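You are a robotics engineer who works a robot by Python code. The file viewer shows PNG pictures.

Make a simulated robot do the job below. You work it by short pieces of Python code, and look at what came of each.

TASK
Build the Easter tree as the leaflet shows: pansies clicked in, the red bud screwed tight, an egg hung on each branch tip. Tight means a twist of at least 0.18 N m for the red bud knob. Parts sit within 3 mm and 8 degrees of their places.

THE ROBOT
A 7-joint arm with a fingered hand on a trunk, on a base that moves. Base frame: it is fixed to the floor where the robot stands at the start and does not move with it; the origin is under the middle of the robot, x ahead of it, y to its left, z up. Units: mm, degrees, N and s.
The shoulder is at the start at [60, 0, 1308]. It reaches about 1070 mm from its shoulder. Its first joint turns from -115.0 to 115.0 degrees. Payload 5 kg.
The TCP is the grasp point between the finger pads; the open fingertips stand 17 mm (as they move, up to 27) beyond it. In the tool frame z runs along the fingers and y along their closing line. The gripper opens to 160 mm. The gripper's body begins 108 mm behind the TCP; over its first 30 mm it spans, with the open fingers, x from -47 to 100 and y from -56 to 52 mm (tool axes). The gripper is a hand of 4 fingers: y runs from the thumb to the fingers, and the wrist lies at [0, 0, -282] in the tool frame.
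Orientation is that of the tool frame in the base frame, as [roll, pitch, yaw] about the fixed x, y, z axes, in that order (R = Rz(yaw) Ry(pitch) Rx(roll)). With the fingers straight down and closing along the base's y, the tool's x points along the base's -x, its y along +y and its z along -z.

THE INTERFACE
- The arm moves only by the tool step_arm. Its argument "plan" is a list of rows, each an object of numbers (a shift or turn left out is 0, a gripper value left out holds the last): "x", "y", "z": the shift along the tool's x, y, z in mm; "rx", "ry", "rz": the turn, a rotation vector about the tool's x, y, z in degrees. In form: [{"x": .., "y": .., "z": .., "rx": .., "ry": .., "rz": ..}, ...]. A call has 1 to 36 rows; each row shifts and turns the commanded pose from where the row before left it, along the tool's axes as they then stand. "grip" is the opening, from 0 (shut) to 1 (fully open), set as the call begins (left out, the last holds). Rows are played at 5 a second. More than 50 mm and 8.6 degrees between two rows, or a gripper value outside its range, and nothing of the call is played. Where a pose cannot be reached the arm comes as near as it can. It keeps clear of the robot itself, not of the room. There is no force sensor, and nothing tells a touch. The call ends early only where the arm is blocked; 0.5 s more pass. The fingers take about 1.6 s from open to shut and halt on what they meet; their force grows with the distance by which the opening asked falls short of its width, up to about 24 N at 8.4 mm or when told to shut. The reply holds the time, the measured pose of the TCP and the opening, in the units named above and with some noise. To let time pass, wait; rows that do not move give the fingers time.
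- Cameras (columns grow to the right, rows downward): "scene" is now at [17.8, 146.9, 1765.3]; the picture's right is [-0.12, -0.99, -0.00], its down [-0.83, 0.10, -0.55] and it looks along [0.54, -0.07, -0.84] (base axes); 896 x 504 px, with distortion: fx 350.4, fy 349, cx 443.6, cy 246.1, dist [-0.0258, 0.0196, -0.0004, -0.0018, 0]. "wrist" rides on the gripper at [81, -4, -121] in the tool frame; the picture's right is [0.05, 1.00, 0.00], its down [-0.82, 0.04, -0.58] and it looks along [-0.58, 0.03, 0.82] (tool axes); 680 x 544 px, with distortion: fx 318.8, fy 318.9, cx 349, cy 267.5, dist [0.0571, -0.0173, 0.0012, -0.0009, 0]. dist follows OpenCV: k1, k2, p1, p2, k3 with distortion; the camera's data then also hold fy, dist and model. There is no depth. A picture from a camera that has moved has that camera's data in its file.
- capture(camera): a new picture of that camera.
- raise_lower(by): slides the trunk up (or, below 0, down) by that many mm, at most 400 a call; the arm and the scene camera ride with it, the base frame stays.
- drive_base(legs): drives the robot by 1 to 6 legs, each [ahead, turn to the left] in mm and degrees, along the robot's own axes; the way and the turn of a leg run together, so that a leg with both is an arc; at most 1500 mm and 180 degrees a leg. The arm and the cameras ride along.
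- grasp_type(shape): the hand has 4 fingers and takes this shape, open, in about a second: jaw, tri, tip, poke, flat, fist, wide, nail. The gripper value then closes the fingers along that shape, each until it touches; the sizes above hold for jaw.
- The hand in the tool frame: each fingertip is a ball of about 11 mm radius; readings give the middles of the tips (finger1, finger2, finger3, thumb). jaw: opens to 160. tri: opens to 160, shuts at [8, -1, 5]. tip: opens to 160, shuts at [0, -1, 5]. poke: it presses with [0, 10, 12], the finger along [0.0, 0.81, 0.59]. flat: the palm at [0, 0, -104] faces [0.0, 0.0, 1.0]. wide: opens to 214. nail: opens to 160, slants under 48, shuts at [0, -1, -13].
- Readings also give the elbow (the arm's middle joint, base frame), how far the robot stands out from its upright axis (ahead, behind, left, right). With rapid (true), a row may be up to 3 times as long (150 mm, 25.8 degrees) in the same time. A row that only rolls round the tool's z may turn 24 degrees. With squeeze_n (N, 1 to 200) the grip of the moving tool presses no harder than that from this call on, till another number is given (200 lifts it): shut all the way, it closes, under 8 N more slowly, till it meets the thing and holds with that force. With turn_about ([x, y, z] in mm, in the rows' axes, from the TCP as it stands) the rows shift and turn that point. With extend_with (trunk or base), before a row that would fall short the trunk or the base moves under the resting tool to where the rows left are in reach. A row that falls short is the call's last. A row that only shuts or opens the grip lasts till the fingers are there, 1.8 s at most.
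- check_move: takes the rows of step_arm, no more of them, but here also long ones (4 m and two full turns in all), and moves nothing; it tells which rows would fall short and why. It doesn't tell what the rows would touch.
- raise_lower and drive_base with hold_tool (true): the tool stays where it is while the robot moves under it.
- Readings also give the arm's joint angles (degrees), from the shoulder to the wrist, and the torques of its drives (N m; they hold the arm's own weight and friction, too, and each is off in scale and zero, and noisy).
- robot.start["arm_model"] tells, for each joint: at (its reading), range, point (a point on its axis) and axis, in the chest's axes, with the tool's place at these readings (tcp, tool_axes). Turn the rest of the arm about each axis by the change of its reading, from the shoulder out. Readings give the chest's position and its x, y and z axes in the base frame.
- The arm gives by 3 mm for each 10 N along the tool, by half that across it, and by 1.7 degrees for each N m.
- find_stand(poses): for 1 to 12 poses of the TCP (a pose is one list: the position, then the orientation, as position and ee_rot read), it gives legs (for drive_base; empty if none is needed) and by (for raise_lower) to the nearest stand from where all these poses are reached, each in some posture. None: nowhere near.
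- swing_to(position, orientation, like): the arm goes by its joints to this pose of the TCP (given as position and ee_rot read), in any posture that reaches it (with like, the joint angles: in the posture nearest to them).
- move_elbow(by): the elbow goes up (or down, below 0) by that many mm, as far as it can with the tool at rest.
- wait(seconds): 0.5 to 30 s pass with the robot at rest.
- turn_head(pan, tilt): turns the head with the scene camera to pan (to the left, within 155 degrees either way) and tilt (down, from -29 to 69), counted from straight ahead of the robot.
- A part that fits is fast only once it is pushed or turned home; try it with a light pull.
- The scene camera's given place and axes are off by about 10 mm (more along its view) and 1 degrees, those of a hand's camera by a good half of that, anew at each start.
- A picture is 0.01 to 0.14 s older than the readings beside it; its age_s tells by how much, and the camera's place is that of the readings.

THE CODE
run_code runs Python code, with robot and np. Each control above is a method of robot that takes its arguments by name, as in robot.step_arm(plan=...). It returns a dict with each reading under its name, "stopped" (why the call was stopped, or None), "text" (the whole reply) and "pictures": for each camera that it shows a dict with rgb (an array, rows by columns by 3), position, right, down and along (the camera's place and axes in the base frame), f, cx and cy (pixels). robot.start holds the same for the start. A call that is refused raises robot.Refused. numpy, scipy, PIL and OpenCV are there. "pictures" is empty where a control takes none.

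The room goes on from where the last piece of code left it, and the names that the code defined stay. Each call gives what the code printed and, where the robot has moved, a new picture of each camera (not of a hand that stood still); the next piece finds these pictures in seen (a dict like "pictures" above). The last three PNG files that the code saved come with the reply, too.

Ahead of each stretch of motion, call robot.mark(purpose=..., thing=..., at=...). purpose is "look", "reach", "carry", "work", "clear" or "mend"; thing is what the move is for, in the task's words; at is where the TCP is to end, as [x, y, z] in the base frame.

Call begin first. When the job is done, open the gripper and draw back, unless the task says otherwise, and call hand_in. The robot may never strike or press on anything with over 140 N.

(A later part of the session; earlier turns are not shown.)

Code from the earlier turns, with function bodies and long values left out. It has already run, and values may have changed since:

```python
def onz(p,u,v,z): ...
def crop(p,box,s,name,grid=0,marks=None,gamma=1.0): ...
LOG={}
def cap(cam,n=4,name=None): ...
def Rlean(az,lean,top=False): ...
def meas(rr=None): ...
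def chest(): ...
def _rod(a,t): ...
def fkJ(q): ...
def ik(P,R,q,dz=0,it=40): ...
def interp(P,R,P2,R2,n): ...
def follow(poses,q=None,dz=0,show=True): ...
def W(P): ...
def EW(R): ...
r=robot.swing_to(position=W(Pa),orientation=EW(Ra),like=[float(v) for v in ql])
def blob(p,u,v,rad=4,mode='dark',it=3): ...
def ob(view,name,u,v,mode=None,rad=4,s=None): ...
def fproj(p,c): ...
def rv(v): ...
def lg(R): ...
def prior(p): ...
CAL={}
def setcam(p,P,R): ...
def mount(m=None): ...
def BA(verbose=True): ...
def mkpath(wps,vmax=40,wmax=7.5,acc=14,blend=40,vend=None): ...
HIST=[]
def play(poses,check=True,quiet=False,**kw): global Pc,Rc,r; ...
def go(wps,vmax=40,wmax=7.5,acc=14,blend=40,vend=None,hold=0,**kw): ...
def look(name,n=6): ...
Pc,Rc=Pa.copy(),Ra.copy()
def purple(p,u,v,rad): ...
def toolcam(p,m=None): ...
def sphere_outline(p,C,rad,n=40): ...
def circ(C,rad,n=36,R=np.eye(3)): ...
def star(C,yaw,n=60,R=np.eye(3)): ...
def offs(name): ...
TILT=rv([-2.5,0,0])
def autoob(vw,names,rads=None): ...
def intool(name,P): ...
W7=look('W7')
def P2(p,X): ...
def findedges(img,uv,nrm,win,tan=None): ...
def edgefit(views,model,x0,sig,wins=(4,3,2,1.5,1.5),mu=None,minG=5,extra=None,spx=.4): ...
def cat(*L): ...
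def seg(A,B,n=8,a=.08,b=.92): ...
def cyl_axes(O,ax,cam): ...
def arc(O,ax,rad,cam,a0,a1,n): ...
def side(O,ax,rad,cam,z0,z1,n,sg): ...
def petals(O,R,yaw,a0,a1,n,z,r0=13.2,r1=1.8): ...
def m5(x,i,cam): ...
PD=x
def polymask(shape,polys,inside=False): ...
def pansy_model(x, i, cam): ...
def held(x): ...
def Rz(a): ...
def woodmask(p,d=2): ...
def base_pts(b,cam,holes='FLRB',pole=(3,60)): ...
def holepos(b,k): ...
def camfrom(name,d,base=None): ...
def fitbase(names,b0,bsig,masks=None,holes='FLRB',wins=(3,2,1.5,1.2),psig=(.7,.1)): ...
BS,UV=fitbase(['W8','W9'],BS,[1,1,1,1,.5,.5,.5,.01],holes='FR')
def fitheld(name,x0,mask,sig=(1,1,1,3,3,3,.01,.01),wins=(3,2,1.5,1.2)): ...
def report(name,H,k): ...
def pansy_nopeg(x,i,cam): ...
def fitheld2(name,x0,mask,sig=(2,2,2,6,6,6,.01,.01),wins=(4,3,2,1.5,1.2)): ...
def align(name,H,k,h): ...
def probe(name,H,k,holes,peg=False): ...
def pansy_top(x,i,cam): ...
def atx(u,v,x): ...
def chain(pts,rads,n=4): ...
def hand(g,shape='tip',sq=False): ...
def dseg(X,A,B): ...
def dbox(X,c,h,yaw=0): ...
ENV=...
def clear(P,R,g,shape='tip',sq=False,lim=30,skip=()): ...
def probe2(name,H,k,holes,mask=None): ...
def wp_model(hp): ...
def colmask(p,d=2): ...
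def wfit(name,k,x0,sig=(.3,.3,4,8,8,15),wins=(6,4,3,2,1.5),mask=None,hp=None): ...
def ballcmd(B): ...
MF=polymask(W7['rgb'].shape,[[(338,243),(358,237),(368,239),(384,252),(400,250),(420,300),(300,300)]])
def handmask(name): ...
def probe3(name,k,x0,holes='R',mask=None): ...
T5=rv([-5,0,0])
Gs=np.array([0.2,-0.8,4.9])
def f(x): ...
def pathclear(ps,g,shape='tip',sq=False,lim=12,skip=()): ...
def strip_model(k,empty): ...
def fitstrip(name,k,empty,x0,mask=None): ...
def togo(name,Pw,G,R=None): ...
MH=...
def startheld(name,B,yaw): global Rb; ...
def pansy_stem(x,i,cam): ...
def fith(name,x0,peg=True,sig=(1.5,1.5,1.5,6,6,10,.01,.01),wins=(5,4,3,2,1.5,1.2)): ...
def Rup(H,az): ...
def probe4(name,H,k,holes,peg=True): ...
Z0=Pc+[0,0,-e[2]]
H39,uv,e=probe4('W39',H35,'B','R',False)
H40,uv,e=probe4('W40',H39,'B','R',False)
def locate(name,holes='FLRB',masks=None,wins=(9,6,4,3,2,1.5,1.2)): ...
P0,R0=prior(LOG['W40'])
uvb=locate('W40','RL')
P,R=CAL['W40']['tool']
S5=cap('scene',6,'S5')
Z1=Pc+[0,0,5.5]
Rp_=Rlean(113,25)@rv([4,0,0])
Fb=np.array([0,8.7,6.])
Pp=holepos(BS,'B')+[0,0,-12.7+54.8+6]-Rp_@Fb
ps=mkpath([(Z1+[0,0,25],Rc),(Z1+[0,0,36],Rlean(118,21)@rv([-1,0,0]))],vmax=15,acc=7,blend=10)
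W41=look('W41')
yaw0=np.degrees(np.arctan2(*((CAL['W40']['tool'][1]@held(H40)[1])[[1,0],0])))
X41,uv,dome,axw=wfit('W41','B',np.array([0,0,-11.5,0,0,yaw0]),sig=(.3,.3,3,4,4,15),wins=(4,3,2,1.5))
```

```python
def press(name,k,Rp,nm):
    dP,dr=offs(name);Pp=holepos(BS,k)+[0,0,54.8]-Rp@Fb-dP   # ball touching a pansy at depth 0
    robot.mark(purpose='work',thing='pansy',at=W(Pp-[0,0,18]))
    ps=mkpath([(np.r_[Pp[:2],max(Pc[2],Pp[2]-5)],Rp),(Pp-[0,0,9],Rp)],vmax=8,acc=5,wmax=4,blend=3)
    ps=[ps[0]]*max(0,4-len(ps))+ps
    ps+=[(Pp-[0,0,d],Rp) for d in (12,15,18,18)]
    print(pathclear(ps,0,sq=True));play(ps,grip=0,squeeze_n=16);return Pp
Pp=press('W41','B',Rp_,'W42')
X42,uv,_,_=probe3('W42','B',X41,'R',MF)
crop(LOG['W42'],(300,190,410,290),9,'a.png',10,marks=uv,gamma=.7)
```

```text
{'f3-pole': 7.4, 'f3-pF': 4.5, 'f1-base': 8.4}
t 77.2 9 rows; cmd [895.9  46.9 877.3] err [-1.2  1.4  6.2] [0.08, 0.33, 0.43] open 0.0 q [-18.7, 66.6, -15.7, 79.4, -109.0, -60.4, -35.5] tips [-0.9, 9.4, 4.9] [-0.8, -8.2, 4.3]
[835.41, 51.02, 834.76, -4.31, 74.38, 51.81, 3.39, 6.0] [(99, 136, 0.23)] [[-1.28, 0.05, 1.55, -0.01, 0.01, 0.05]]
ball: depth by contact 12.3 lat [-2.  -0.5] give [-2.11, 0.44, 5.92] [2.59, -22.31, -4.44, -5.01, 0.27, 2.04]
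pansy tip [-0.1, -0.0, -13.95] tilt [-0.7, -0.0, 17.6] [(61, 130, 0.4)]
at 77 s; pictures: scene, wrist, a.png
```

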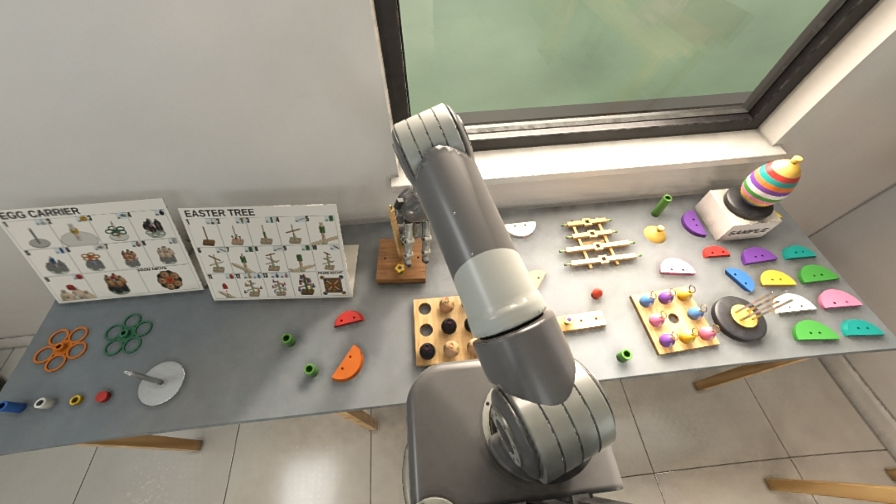

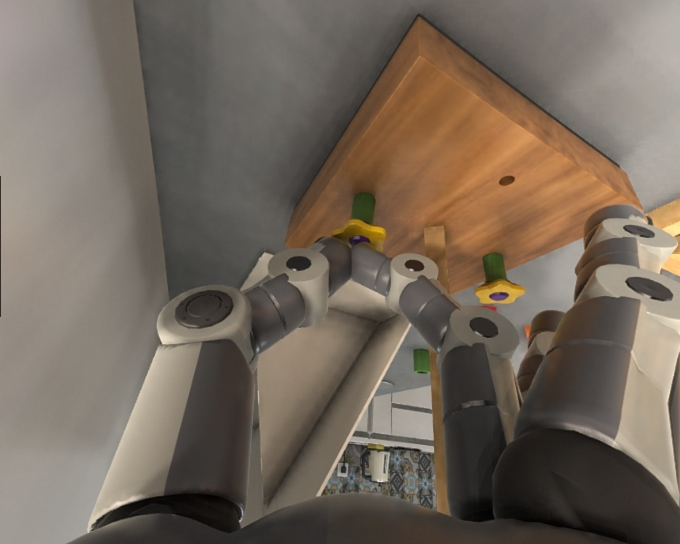

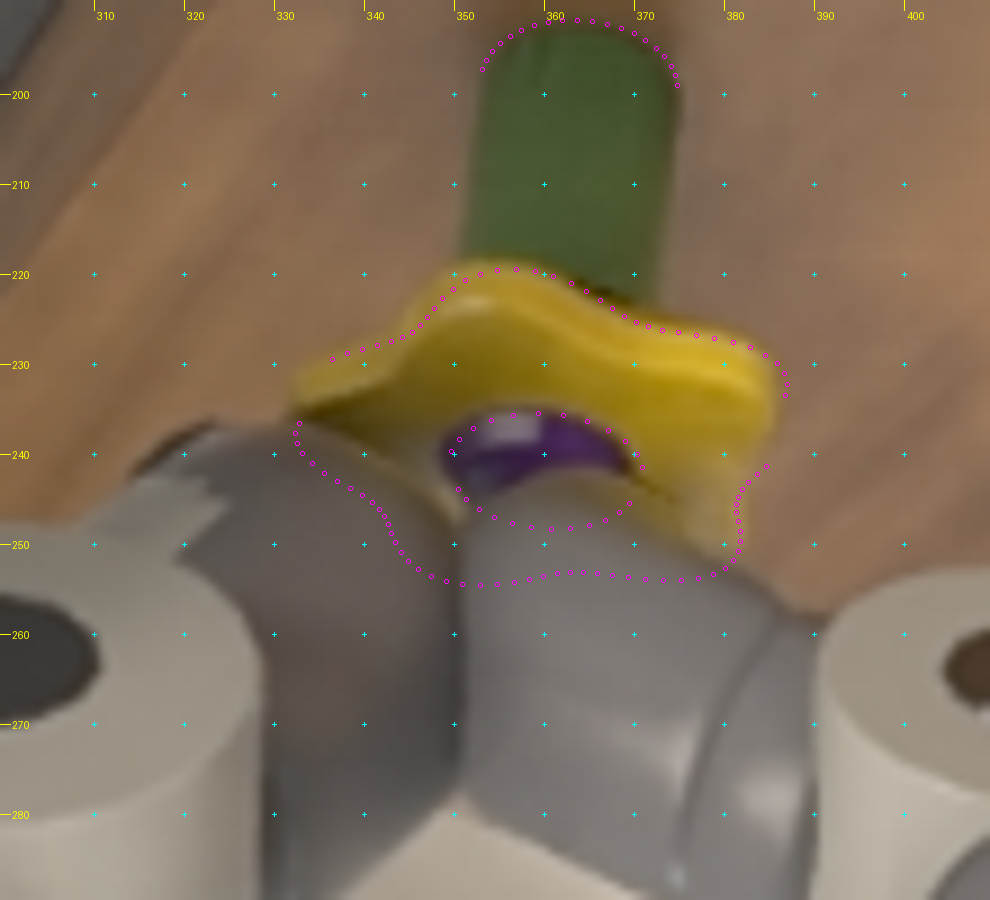

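```python
def pulltest(k,Rq,dP,X,nm,holes):
    G=np.array([0.2,-1.0,4.9]);head=holepos(BS,k)+[0,0,27.5];Pq=head-Rq@G-dP
    Z=Pc.copy();play([(Z+[0,0,d],Rc) for d in (5,10)],quiet=True)
    ps=mkpath([(np.r_[Pq[:2],Pc[2]],Rq),(Pq,Rq)],vmax=12,acc=6,wmax=5,blend=8)
    print(pathclear(ps[2:],33),clear(Pq,Rq,25,sq=True,lim=12));play(ps,grip=35/160,quiet=True)
    look(nm+'a');locate(nm+'a',holes);e=intool(nm+'a',head)-G;print('rim offset',e)
    X,uv,_,_=wfit(nm+'a',k,X,sig=(.2,.2,3,2,2,15),wins=(3,2,1.5));return X,e
def pull2(k,X,e,nm,holes):
    Z=Pc+Rc@e*(np.linalg.norm(e)>1.2)
    if np.linalg.norm(e)>1.2: play([(Z,Rc)],quiet=True)
    play([(Z,Rc)],grip=0,squeeze_n=1,quiet=True);print('closed',r['opening'])
    play([(Z+[0,0,d],Rc) for d in (0,1.5,3,3)],quiet=True);print('pulled',r['opening'])
    look(nm+'b');locate(nm+'b',holes);print(np.round(offs(nm+'a')[0],2).tolist(),np.round(offs(nm+'b')[0],2).tolist())
    X,uv,_,_=wfit(nm+'b',k,X,sig=(.2,.2,3,2,2,15),wins=(4,3,2,1.5));crop(LOG[nm+'b'],(290,200,410,310),8,'a.png',10,gamma=.7,marks=uv);return X
X43,e=pulltest('B',Rlean(118,22)@TILT,offs('W41')[0],np.array([0,0,-13.9,0,0,21.]),'W43','R')
```

```text
{'finger-pole': 11.9} {'f1-base': 8.9, 'f3-pole': 11.4, 'f3-pF': 11.5}
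[835.41, 51.02, 834.76, -4.31, 74.38, 51.81, 3.39, 6.0] [(106, 136, 0.15)] [[0.05, 0.69, -0.06, -0.09, 0.06, -0.07]]
rim offset [0.1 0.6 0.2]
pansy tip [-0.23, 0.05, -13.96] tilt [-0.3, -0.2, 20.7] [(127, 130, 0.15)]
at 80 s; pictures: scene, wrist
```

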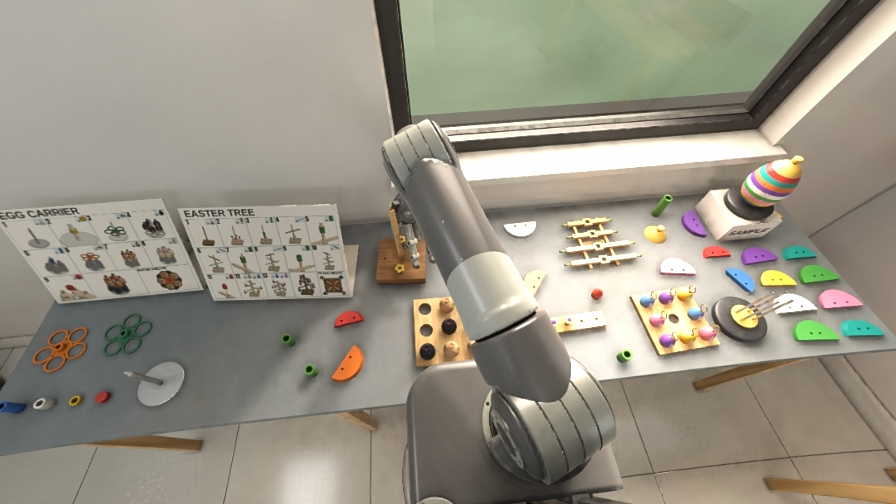

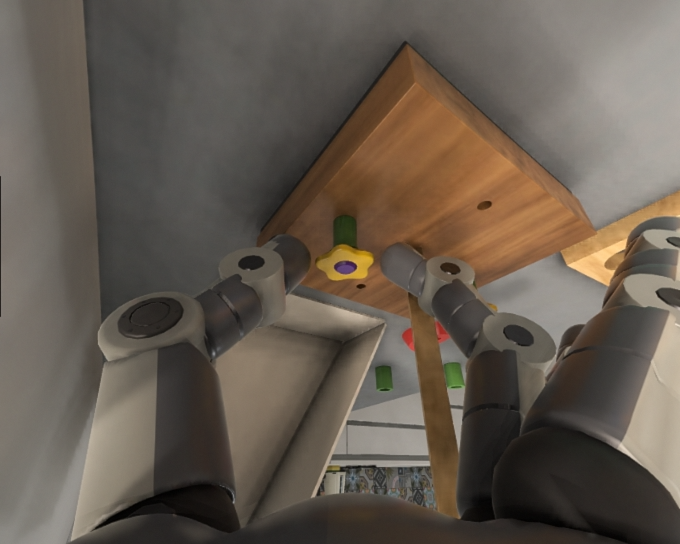

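```python
X44=pull2('B',X43,e,'W43','R')
```

```text
closed 23.7
pulled 25.3
[835.41, 51.02, 834.76, -4.31, 74.38, 51.81, 3.39, 6.0] [(108, 136, 0.16)] [[-0.64, 1.3, 0.72, -0.05, 0.02, -0.1]]
[0.4, 1.19, 0.45] [0.15, 1.27, 1.58]
pansy tip [-0.13, -0.06, -13.83] tilt [-0.4, -0.1, 21.2] [(117, 130, 0.16)]
at 82 s; pictures: scene, wrist, a.png
```

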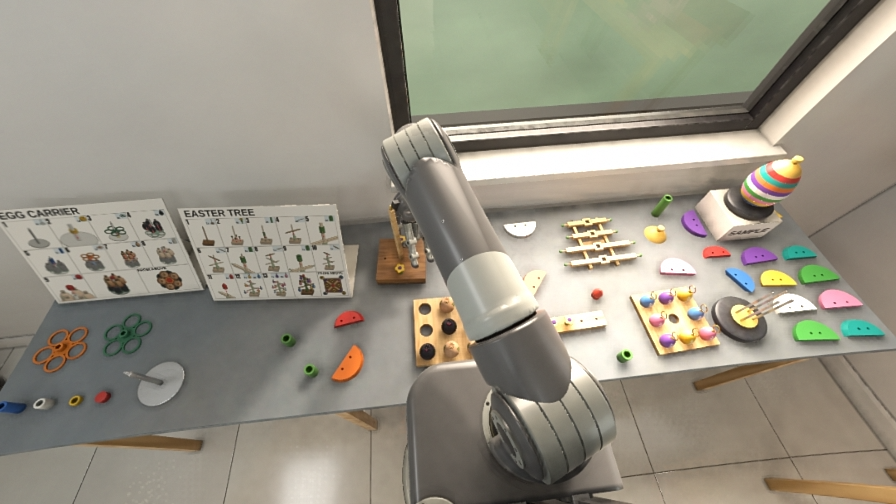

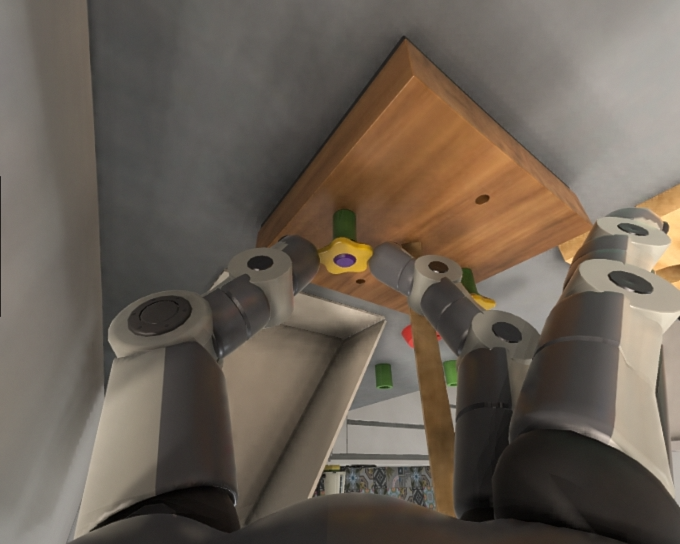

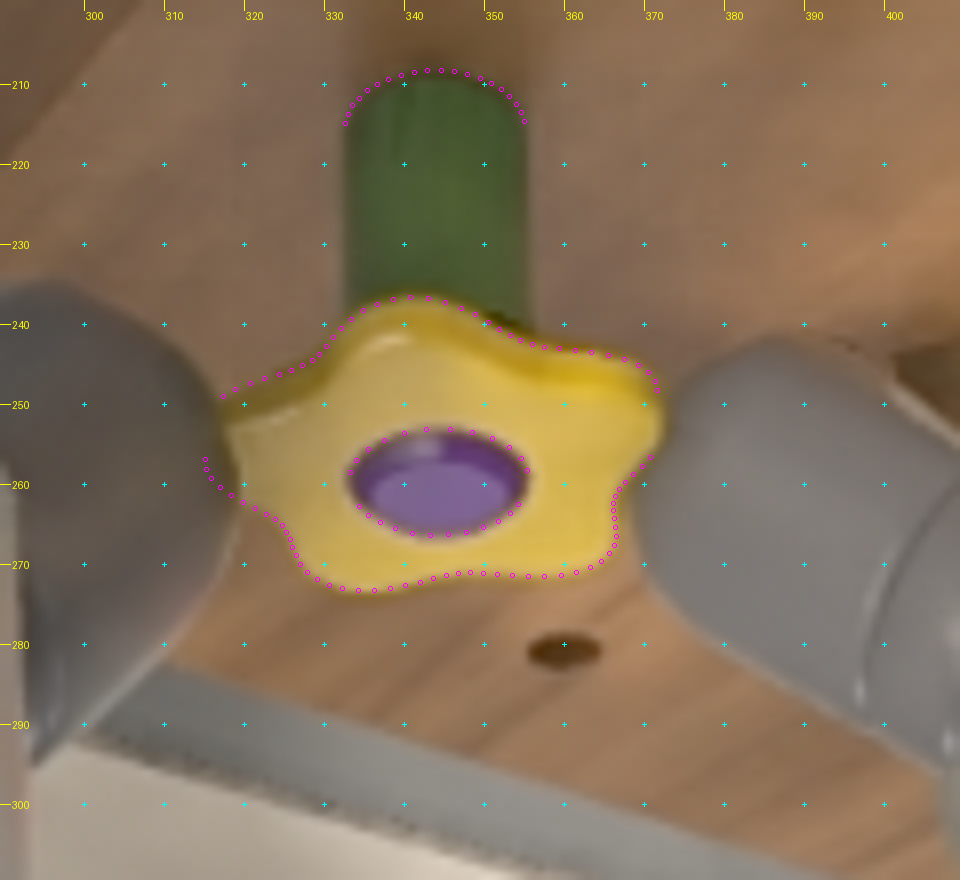

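```python
ENV['pB']=lambda X:dbox(X,holepos(BS,'B')+[0,0,15],[11,11,15])
h4=onz(CAL['W34'],*blob(CAL['W34'],346.5,112.5,10),816.5);h3=onz(CAL['W34'],*blob(CAL['W34'],341.7,187,9),816.5)
dirv=(h3-h4)/np.linalg.norm(h3-h4);ST0=np.r_[h3+dirv*22.47,np.degrees(np.arctan2(dirv[1],dirv[0])),-8,0,0];print(ST0)
Rk=Rlean(92,15)@T5
Pk=h3+dirv*44.93+[0,0,15]-Rk@Gs
ps=mkpath([(Pc+[0,-4,35],Rc,15),(Pc+[-20,-110,65],Rlean(112,20)@T5),(Pk+[40,50,95],Rk),(Pk+[0,0,38],Rk)],blend=45)
print(len(ps),pathclear(ps,38))
robot.mark(purpose='reach',thing='pansy',at=W(Pk))
play([(Pc,Rc)]+ps,grip=38/160)
W45=look('W45')
ST,B2,uv=fitstrip('W45',2,[3,4],ST0)
crop(W45,(270,0,420,320),3.5,'a.png',20,marks=uv);print(np.round(offs('W45'),2).tolist())
```

```text
[ 577.9 -432.2  816.5   92.5   -8.     0.     0. ]
19 {'thumb-pB': 5.1, 'finger-pB': 7.9}
t 86.8 20 rows; cmd [ 576.6 -410.9  874.3] err [-0.1  1.   1.4] [0.1, 0.0, 0.2] open 38.3 q [17.9, 57.3, -32.0, 118.7, -108.7, -47.9, -85.8] tips [0.3, 30.2, 5.6] [-0.7, -30.2, 3.9]
[577.59, -431.31, 816.39, 92.46, -24.85, -0.1, -0.01] [0.04, 0.08, 0.15] [(165, 206, 0.15)] stem base [ 576.5 -408.9  816.4] in tool [ 9.7 -4.2 42.6]
[[-0.46, 0.19, 0.9], [0.1, -0.04, 0.17]]
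at 87 s; pictures: scene, wrist, a.png
```

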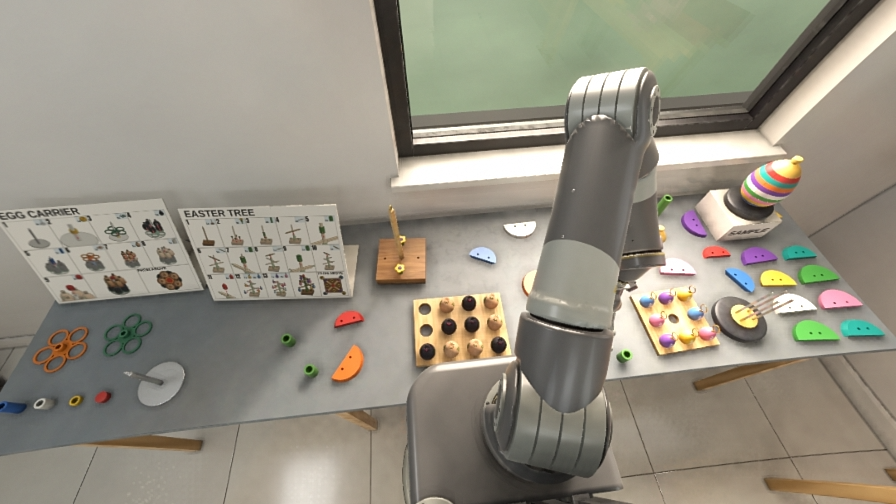

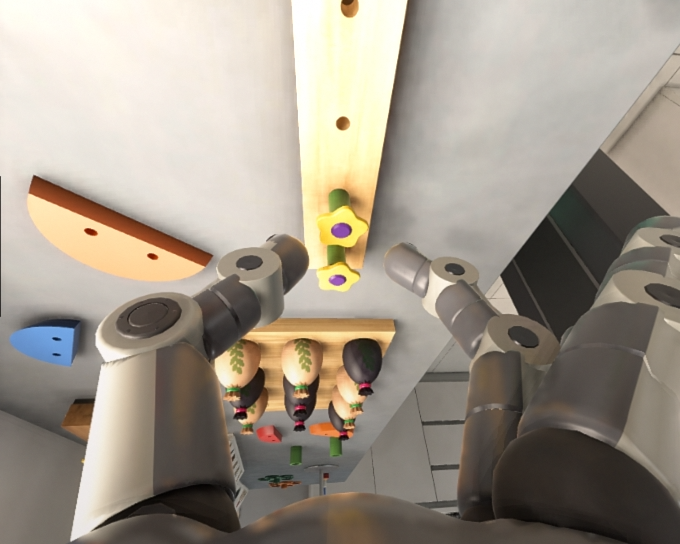

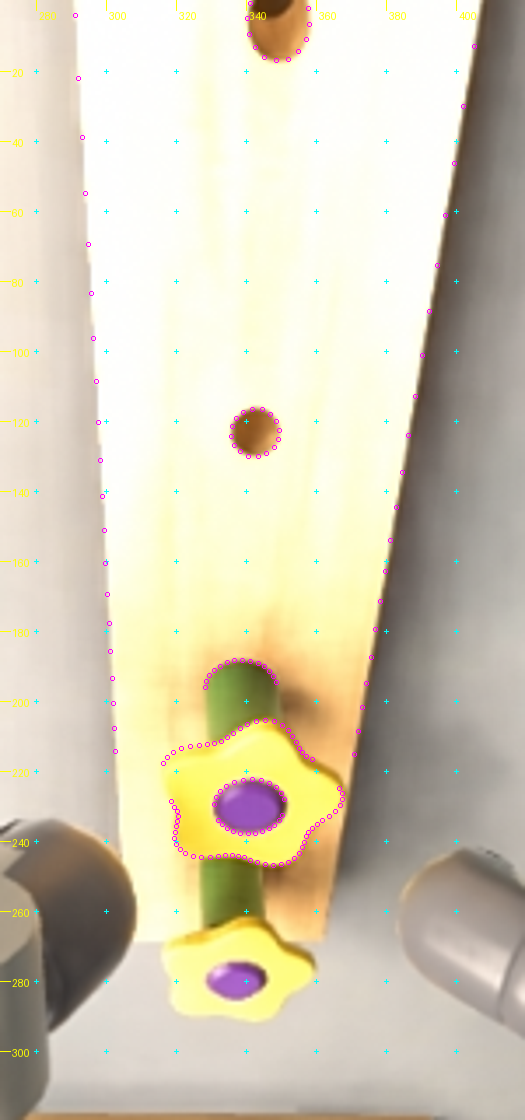

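```python
Gs=np.array([0.3,-0.1,4.9])
def pickstem(nm,prev,k,empty,ST,B):
    Pk=togo(prev,B+[0,0,14.8],Gs)
    go([(Pk+[0,0,25],Rc),(Pk,Rc)],vmax=15,acc=7,vend=3,blend=10,quiet=True)
    look(nm+'a');ST,B,uv=fitstrip(nm+'a',k,empty,ST,MH)
    e=intool(nm+'a',B+[0,0,14.8])-Gs;print('off',e);assert np.linalg.norm(e)<3
    if np.linalg.norm(e)>.9:
        e=e*(1-.5/np.linalg.norm(e));play([(Pc+Rc@e,Rc)]*2,grip=30/160,quiet=True)
    else: e=e*0
    play([(Pc,Rc)],grip=0,squeeze_n=7.5)
    look(nm+'b');H=startheld(nm+'a',B,ST[4]);H[:3]-=e;H,uv=fith(nm+'b',H,False)
    crop(LOG[nm+'b'],(290,200,410,320),8,'a.png',10,marks=uv);print(r['fingertips']);return ST,H
ST,H46=pickstem('W46','W45',2,[3,4],ST,B2)
```

```text
[577.02, -430.99, 815.8, 92.47, -24.56, -0.17, 0.24] [0.04, 0.05, 0.09] [(170, 206, 0.22)] stem base [ 575.9 -408.3  815.8] in tool [-0.8  1.6  5.3]
off [-1.   1.7  0.6]
t 90.6 1 rows; cmd [ 576.  -409.2  835. ] err [1.4 0.5 0.7] [0.0, -0.1, 0.27] open 20.9 q [19.9, 62.3, -28.9, 116.0, -105.9, -45.1, -89.0] tips [0.5, 24.3, 5.6] [0.1, -20.3, 4.1]
held [-2.44, 2.19, -7.04, 0.18, -0.07, 0.57] [(107, 108, 0.2)]
[[30.3, 120.8, -12.5], [0.5, 24.3, 5.6], [-29.6, 120.6, -12.2], [0.1, -20.3, 4.1]]
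at 91 s; pictures: scene, wrist, a.png
```

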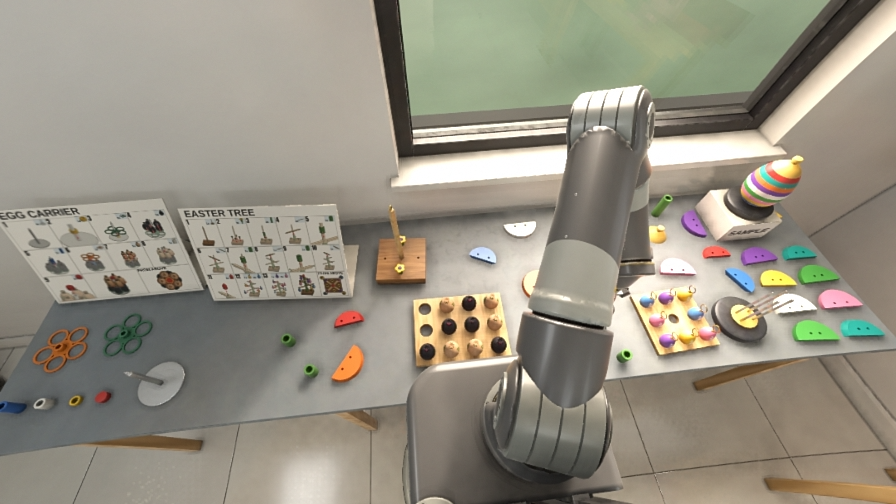

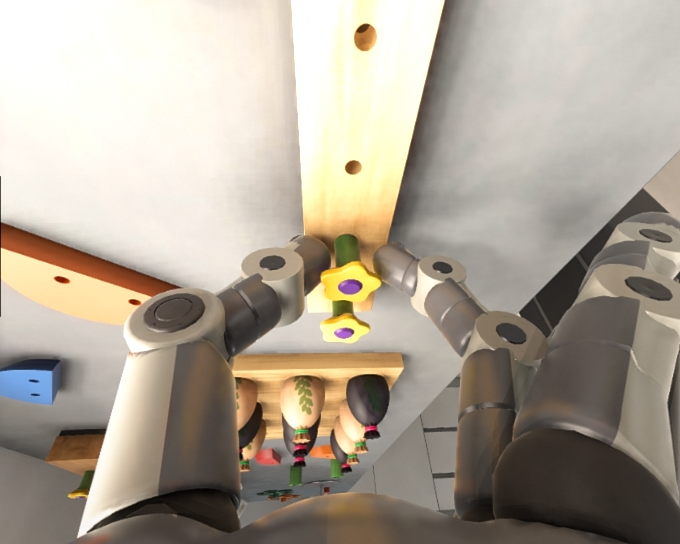

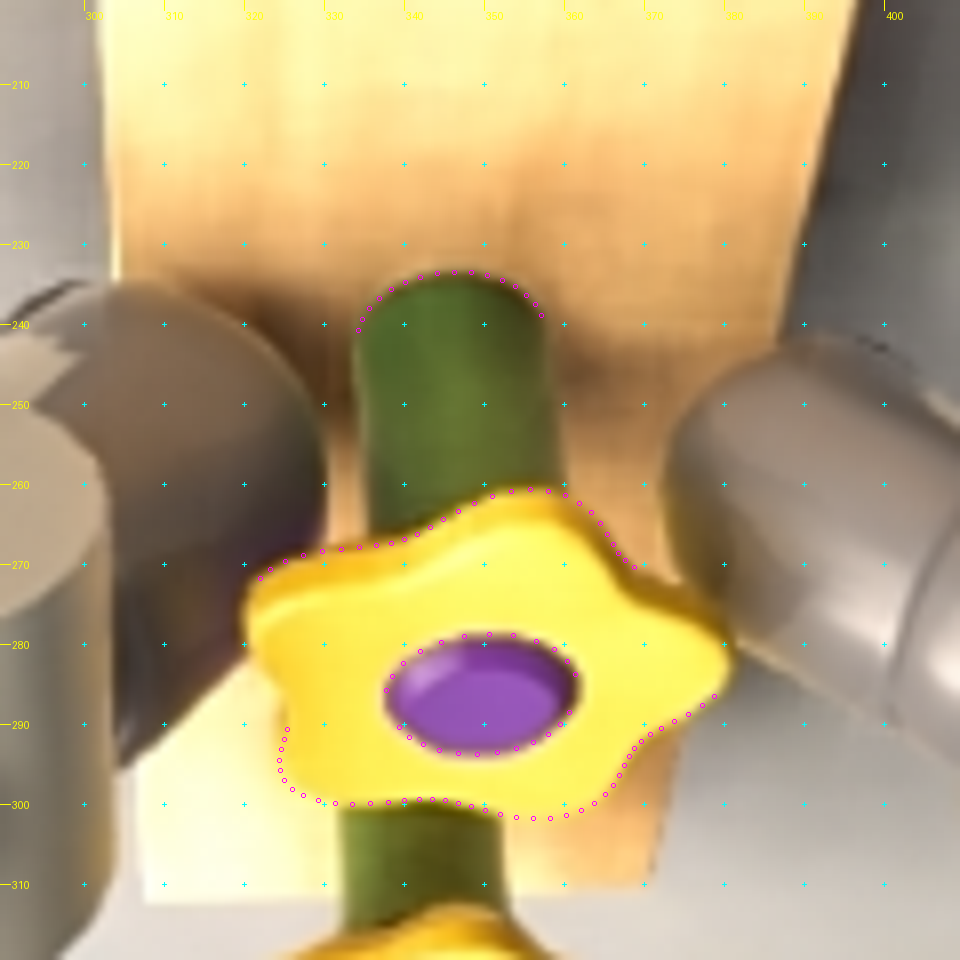

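```python
play([(Pc,Rc)]*3,grip=0)
look('W46c');H46,uv=fith('W46c',H46,False);print(r['fingertips'])
crop(LOG['W46c'],(290,200,410,320),8,'a.png',10,marks=uv)
```

```text
t 91.7 3 rows; cmd [ 576.  -409.2  835. ] err [1.2 0.5 0.5] [0.0, -0.1, 0.27] open 15.2 q [19.9, 62.3, -28.9, 116.0, -105.9, -45.0, -89.0] tips [0.0, 17.9, 4.5] [-0.3, -17.1, 3.5]
held [-2.55, 2.85, -7.68, -3.5, 0.42, 2.46] [(107, 108, 0.19)]
[[29.5, 114.6, -5.9], [0.0, 17.9, 4.5], [-30.3, 108.5, -1.2], [-0.3, -17.1, 3.5]]
at 92 s; pictures: scene, wrist, a.png
```

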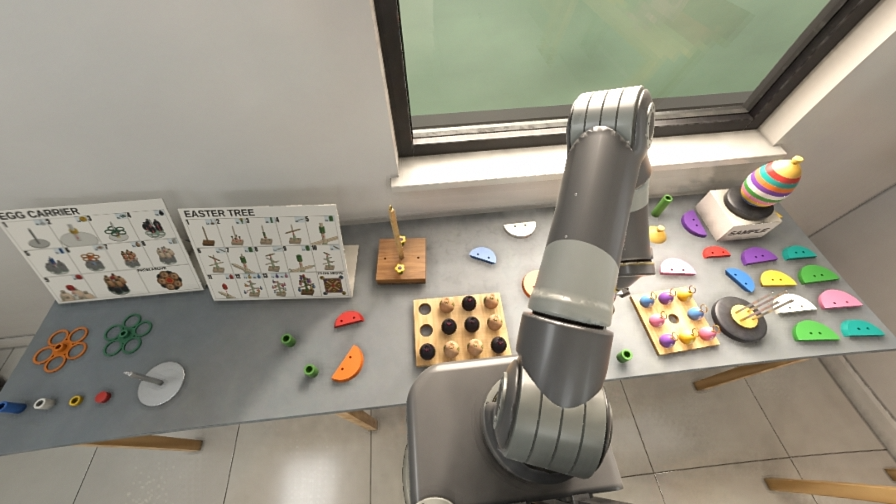

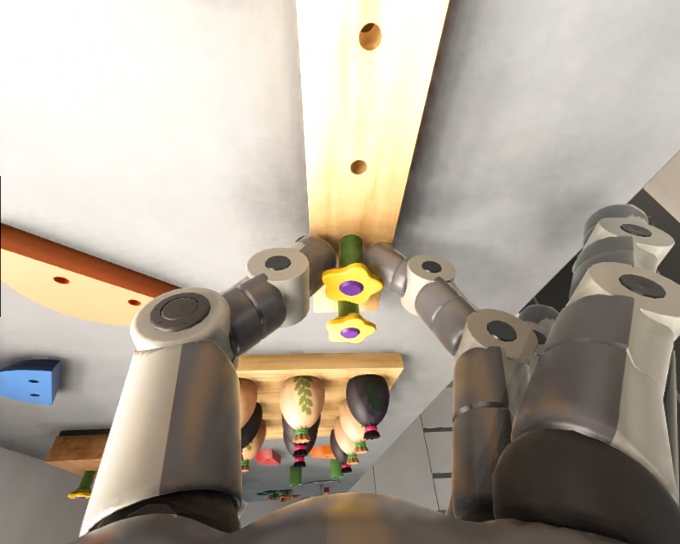

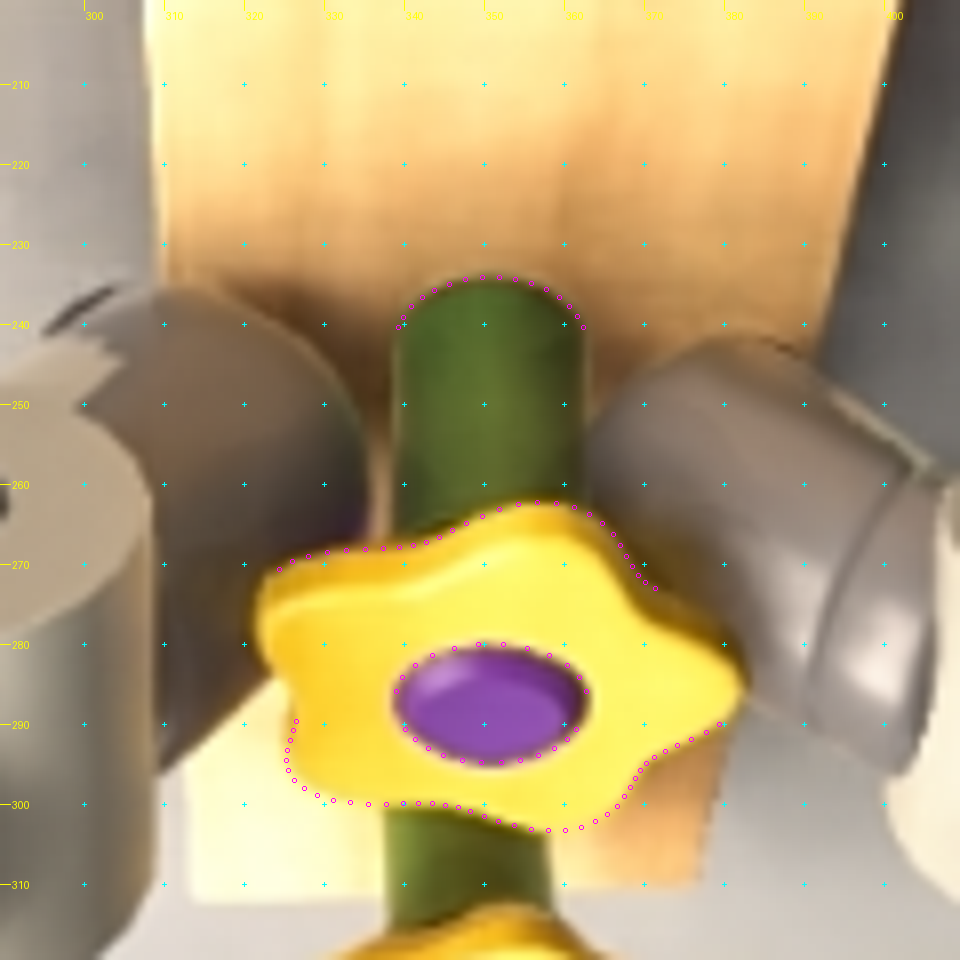

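```python
robot.mark(purpose='carry',thing='pansy',at=W(holepos(BS,'R')+[0,0,24]))
t,Rh=held(H46);axw=(Rc@Rh)[:,2]
He=H46.copy();He[3]=2;t,Rh=held(He)
Rr=Rup(He,80);Ph=holepos(BS,'R')+[0,0,14]-Rr@t
p1=[(Pc+axw*d,Rc) for d in (2,7,14)]
Psave=Pc.copy();Pc=p1[-1][0]
ps=mkpath([(Pc+[0,0,40],Rc,15),(Pc+[40,40,85],Rup(He,88)),(Ph+[-15,-70,50],Rr,30),(Ph,Rr)],blend=50,vend=6,acc=22);Pc=Psave
print(len(ps),pathclear(ps,10,sq=True))
play(p1+ps)
W47=look('W47');uvb=locate('W47','R');H47,uv=fith('W47',He);report('W47',H47,'R');print(np.round(offs('W47'),2).tolist())
crop(W47,(290,160,410,320),6,'a.png',20,marks=np.vstack([uv,uvb]))
```

```text
18 {'f1-figs': 7.3}
t 96.4 21 rows; cmd [833.4  -1.3 881.6] err [ 0.7 -1.  -1.5] [-0.1, 0.22, 0.26] open 0.0 q [-24.7, 59.5, -21.2, 97.1, -108.1, -48.9, -15.5] tips [-0.3, 11.4, 6.7] [0.2, -10.0, 4.9]
[835.41, 51.02, 834.76, -4.31, 74.38, 51.82, 3.39, 6.0] [(75, 136, 0.16)] [[0.8, 1.13, 0.1, -0.12, 0.02, 0.02]]
held [-0.06, 3.61, -11.4, 4.35, -2.11, 6.8] [(60, 125, 0.44)]
tip-hole [1.46, -2.35, 16.5] lean deg [-1.4, -1.7]
[[1.38, -0.24, -0.51], [-0.14, 0.14, 0.24]]
at 96 s; pictures: scene, wrist, a.png
```

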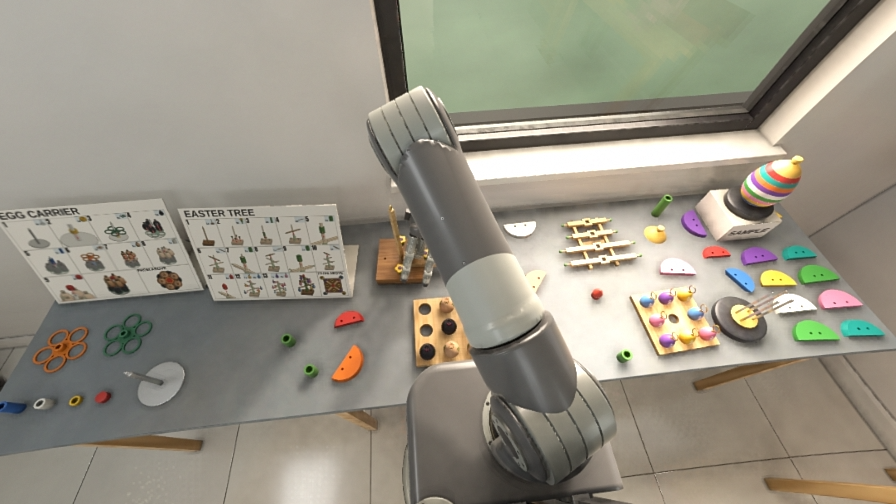

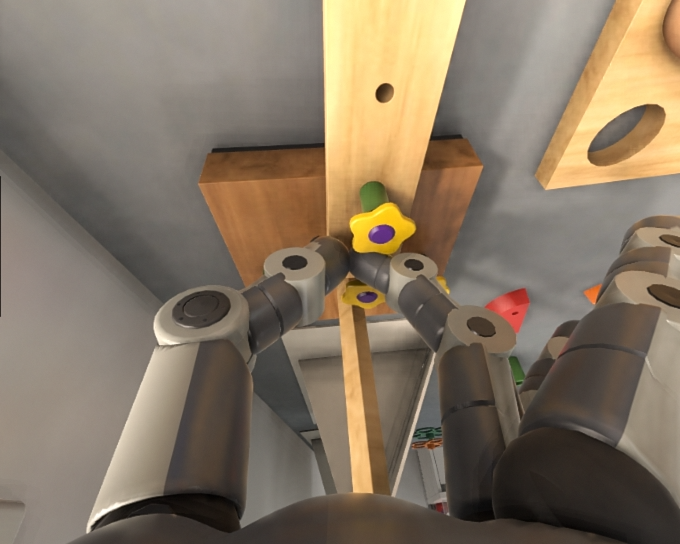

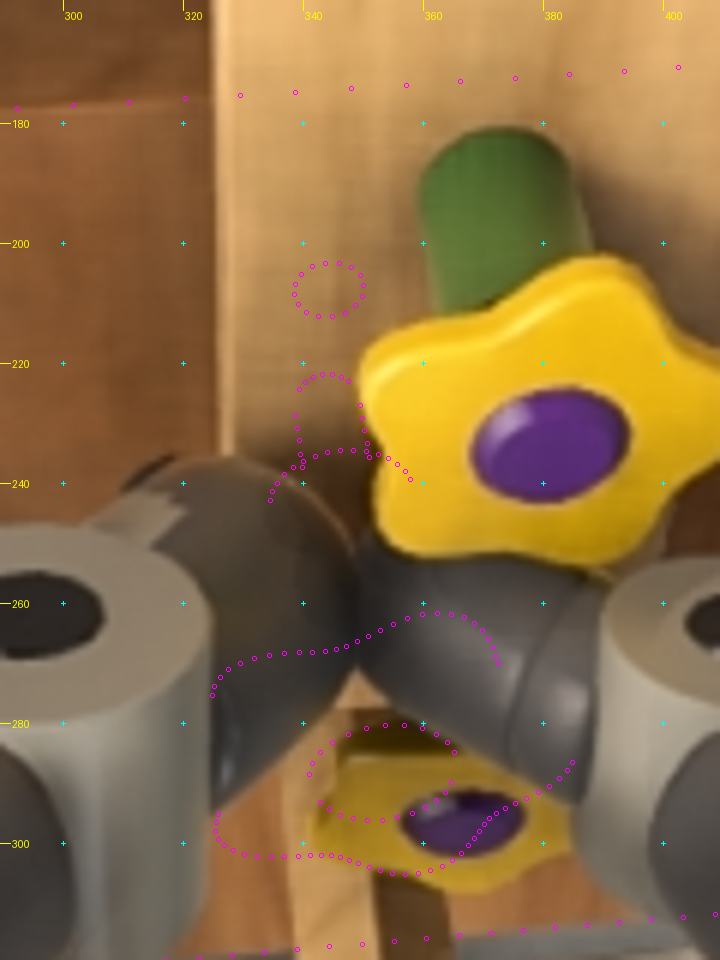

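```python
S6=cap('scene',6,'S6')
crop(S6,(360,190,660,380),5,'a.png')
crop(LOG['W47'],(180,0,560,340),3.6,'b.png',20)
print(r['text'])
```

```text
time: 96.4
position: [764.1, 334.5, 880.1]
ee_rot: [173.5, 15.6, -76.0]
opening: 0.0
shape: tip
fingertips: [[30.4, 124.2, -14.2], [-0.3, 11.4, 6.7], [-29.7, 122.1, -12.0], [0.2, -10.0, 4.9]]
joint angles: [-24.7, 59.5, -21.2, 97.1, -108.1, -48.9, -15.5]
joint torques: [0.58, -25.73, -3.44, -3.8, 0.89, -0.45, 0.02]
elbow: [586.8, 229.5, 1472.8]
joints allow a turn about the tool's z of: [190.0, -180.0]
trunk travel left (down, up): [-917.0, 73.0]
robot x, y, heading: [288.4, -49.8, 24.3]
stands out: [670.0, 302.0, 345.0, 345.0]
chest position: [289.9, -51.2, 1308.2]
chest axes: [[0.913, 0.4079, -0.0001], [-0.4079, 0.913, 0.0], [0.0001, 0.0, 1.0]]
head pan, tilt: [-6.9, 56.9]
at 96 s; pictures: a.png, b.png
```

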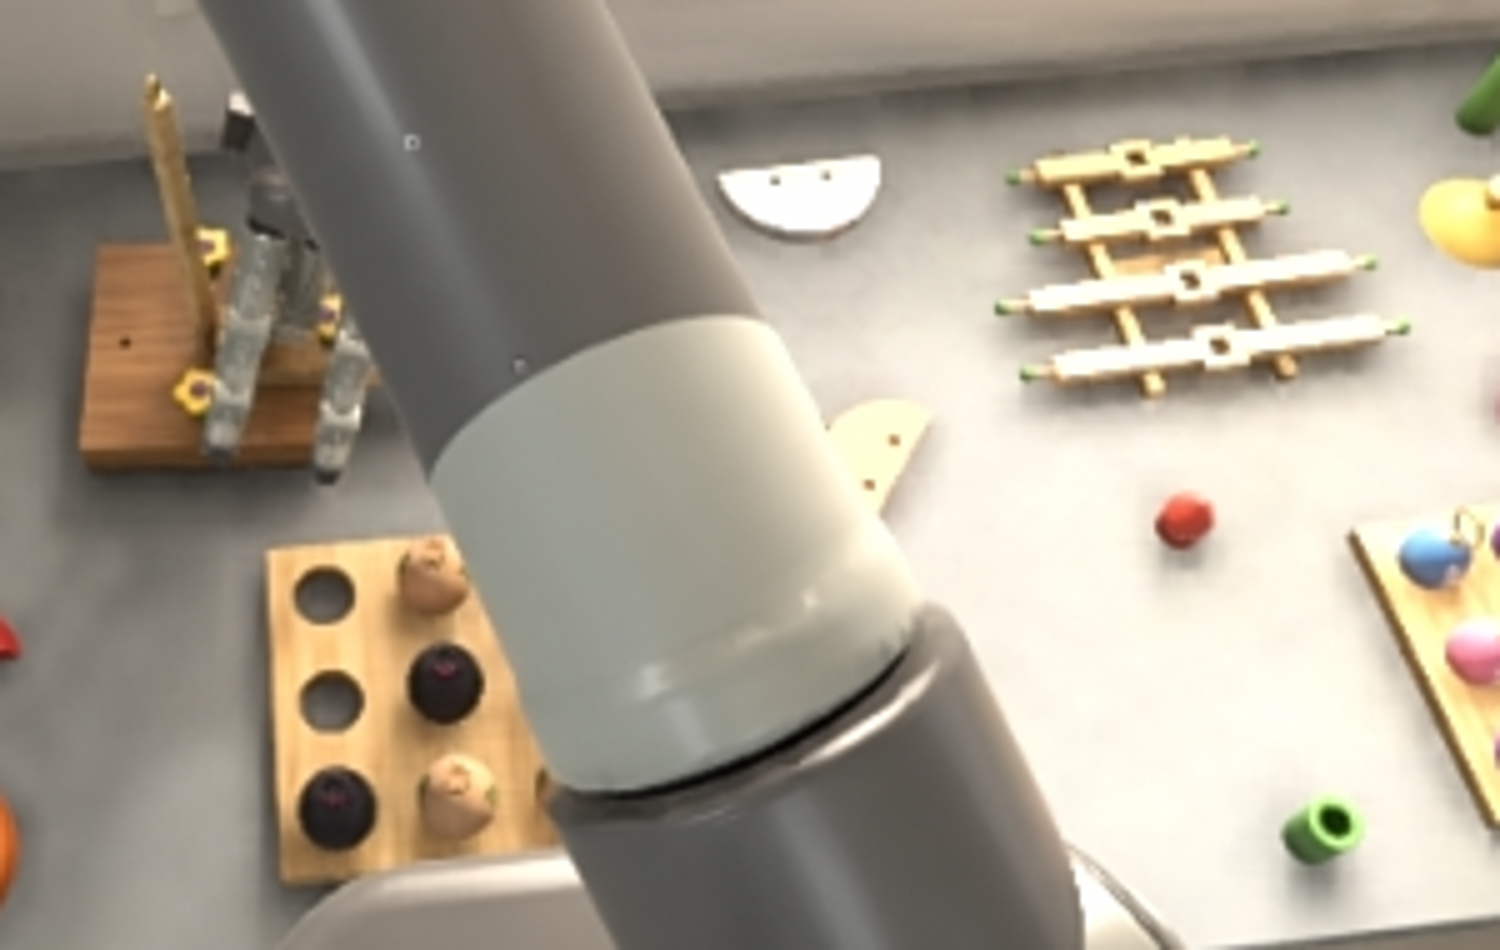

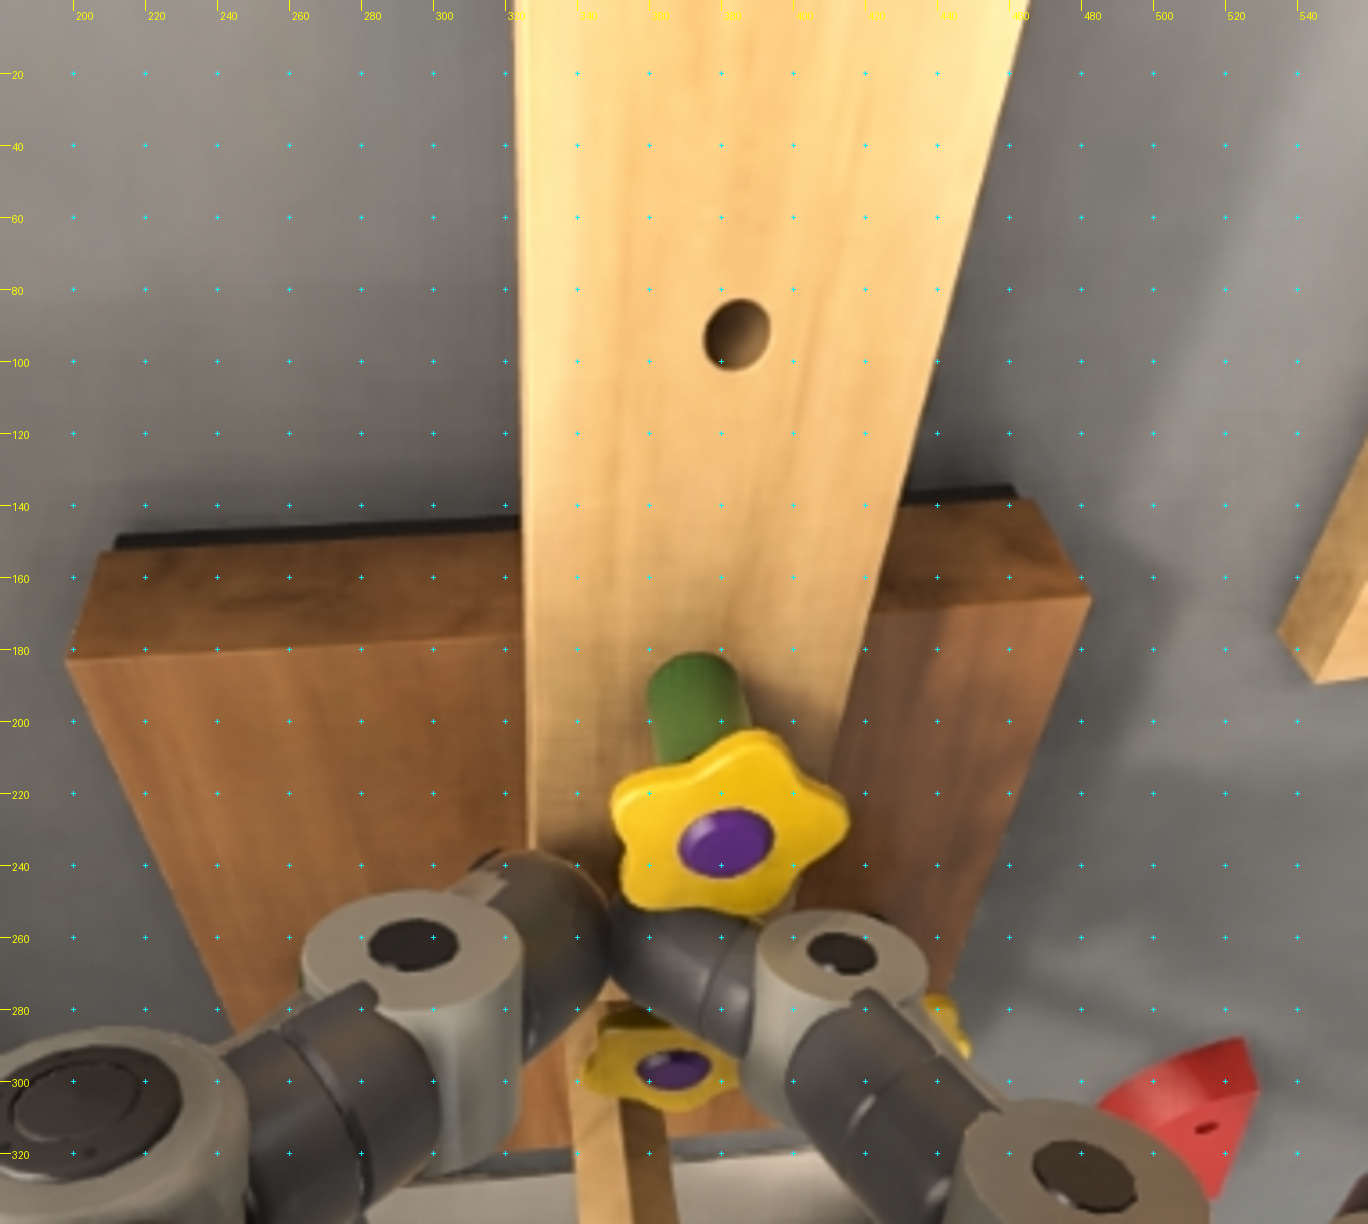

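```python
def strip6(pans,empty,ends=(False,False),rng=(.02,.98)):
    def m(x,i,cam):
        R=Rz(x[3])@rv([x[4],x[5],0]);O=x[:3];C=[O+R@[sx*91.9,sy*21.95,0] for sx,sy in((-1,-1),(-1,1),(1,1),(1,-1))];ez=R[:,2]
        L=[seg(C[1],C[2],40,*rng),seg(C[0],C[3],40,*rng)]
        if ends[0]:L.append(seg(C[0],C[1],14))
        if ends[1]:L.append(seg(C[2],C[3],14))
        for j in empty: L.append(arc(O+R@[67.4-(j-1)*44.93,0,0],ez,3.4,cam,0,337.5,16))
        for n,k in enumerate(pans):
            B=O+R@[67.4-(k-1)*44.93,0,x[7+2*n]];e=R.T@(cam['position']-B);a=np.degrees(np.arctan2(e[1],e[0]));yw=x[6+2*n]
            L+=[petals(B,R,yw,a+80,a+280,30,PD[3],PD[5],PD[6]),petals(B,R,yw,a-60,a+60,20,PD[4],PD[5],PD[6]),arc(B,ez,PD[7],cam,-80,80,10),arc(B+ez*PD[3],ez,PD[8],cam,-80,80,10),arc(B+ez*PD[9],ez,PD[10],cam,110,250,10)]
        return cat(*L)
    return m
c=CAL['W47']
for z in (851.5,856,860): print(z,onz(c,384.5,92.3,z),onz(c,381.3,233.7,z+29.5),onz(c,366.5,296.5,z+29.5))
x0=np.array([825,-45,852,86,0,0,-117,0,-110,0.])
a=onz(c,384.5,92.3,852);b=onz(c,366.5,296.5,881.5);d=(b-a)[:2];x0[3]=np.degrees(np.arctan2(d[1],d[0]));x0[:2]=a[:2]+d/np.linalg.norm(d)*22.47
c=dict(c);c['mask']=polymask(W7['rgb'].shape,[[(0,300),(255,245),(325,232),(348,248),(392,255),(440,250),(520,320),(520,544),(400,544),(384,296),(350,272),(322,298),(240,544),(0,544)]])
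x,sd,UV,st=edgefit([c],strip6([2,1],[3]),x0,[5,5,5,5,5,8,20,1,30,1],wins=(12,9,6,4,3,2,1.5),minG=4)
print(np.round(x,1).tolist(),st);SX=x
crop(c,(280,0,480,320),4,'a.png',20,marks=UV[0])
P,R=CAL['W47']['tool'];Rs=Rz(x[3])@rv([x[4],x[5],0])
for f in r['fingertips']:print('tip in strip frame',(P+R@f-x[:3])@Rs)
print('pole in strip frame',(np.r_[BS[:2],x[2]]-x[:3])@Rs,'ends',x[:3]+Rs@[91.9,0,-16.9],x[:3]+Rs@[-91.9,0,-16.9])
```

```text
851.5 [811.2 -68.5 851.5] [817.  -23.8 881. ] [825.4  24.2 881. ]
856 [811.9 -70.5 856. ] [817.7 -28.5 885.5] [825.7  17.3 885.5]
860 [812.5 -72.3 860. ] [818.3 -32.7 889.5] [826.   11.1 889.5]
[814.8, -47.2, 853.9, 82.6, -1.0, 0.2, -117.4, -0.6, -100.6, -1.2] [(159, 256, 0.29)]
tip in strip frame [ 16.  108.5  47.9]
tip in strip frame [50.  -2.3 22.3]
tip in strip frame [ 74.4 104.   61.9]
tip in strip frame [ 48.8 -23.8  21.2]
pole in strip frame [100.1  -7.8   0.2] ends [826.9  43.8 836.6] [ 803.2 -138.4  837.3]
at 96 s; pictures: a.png
```

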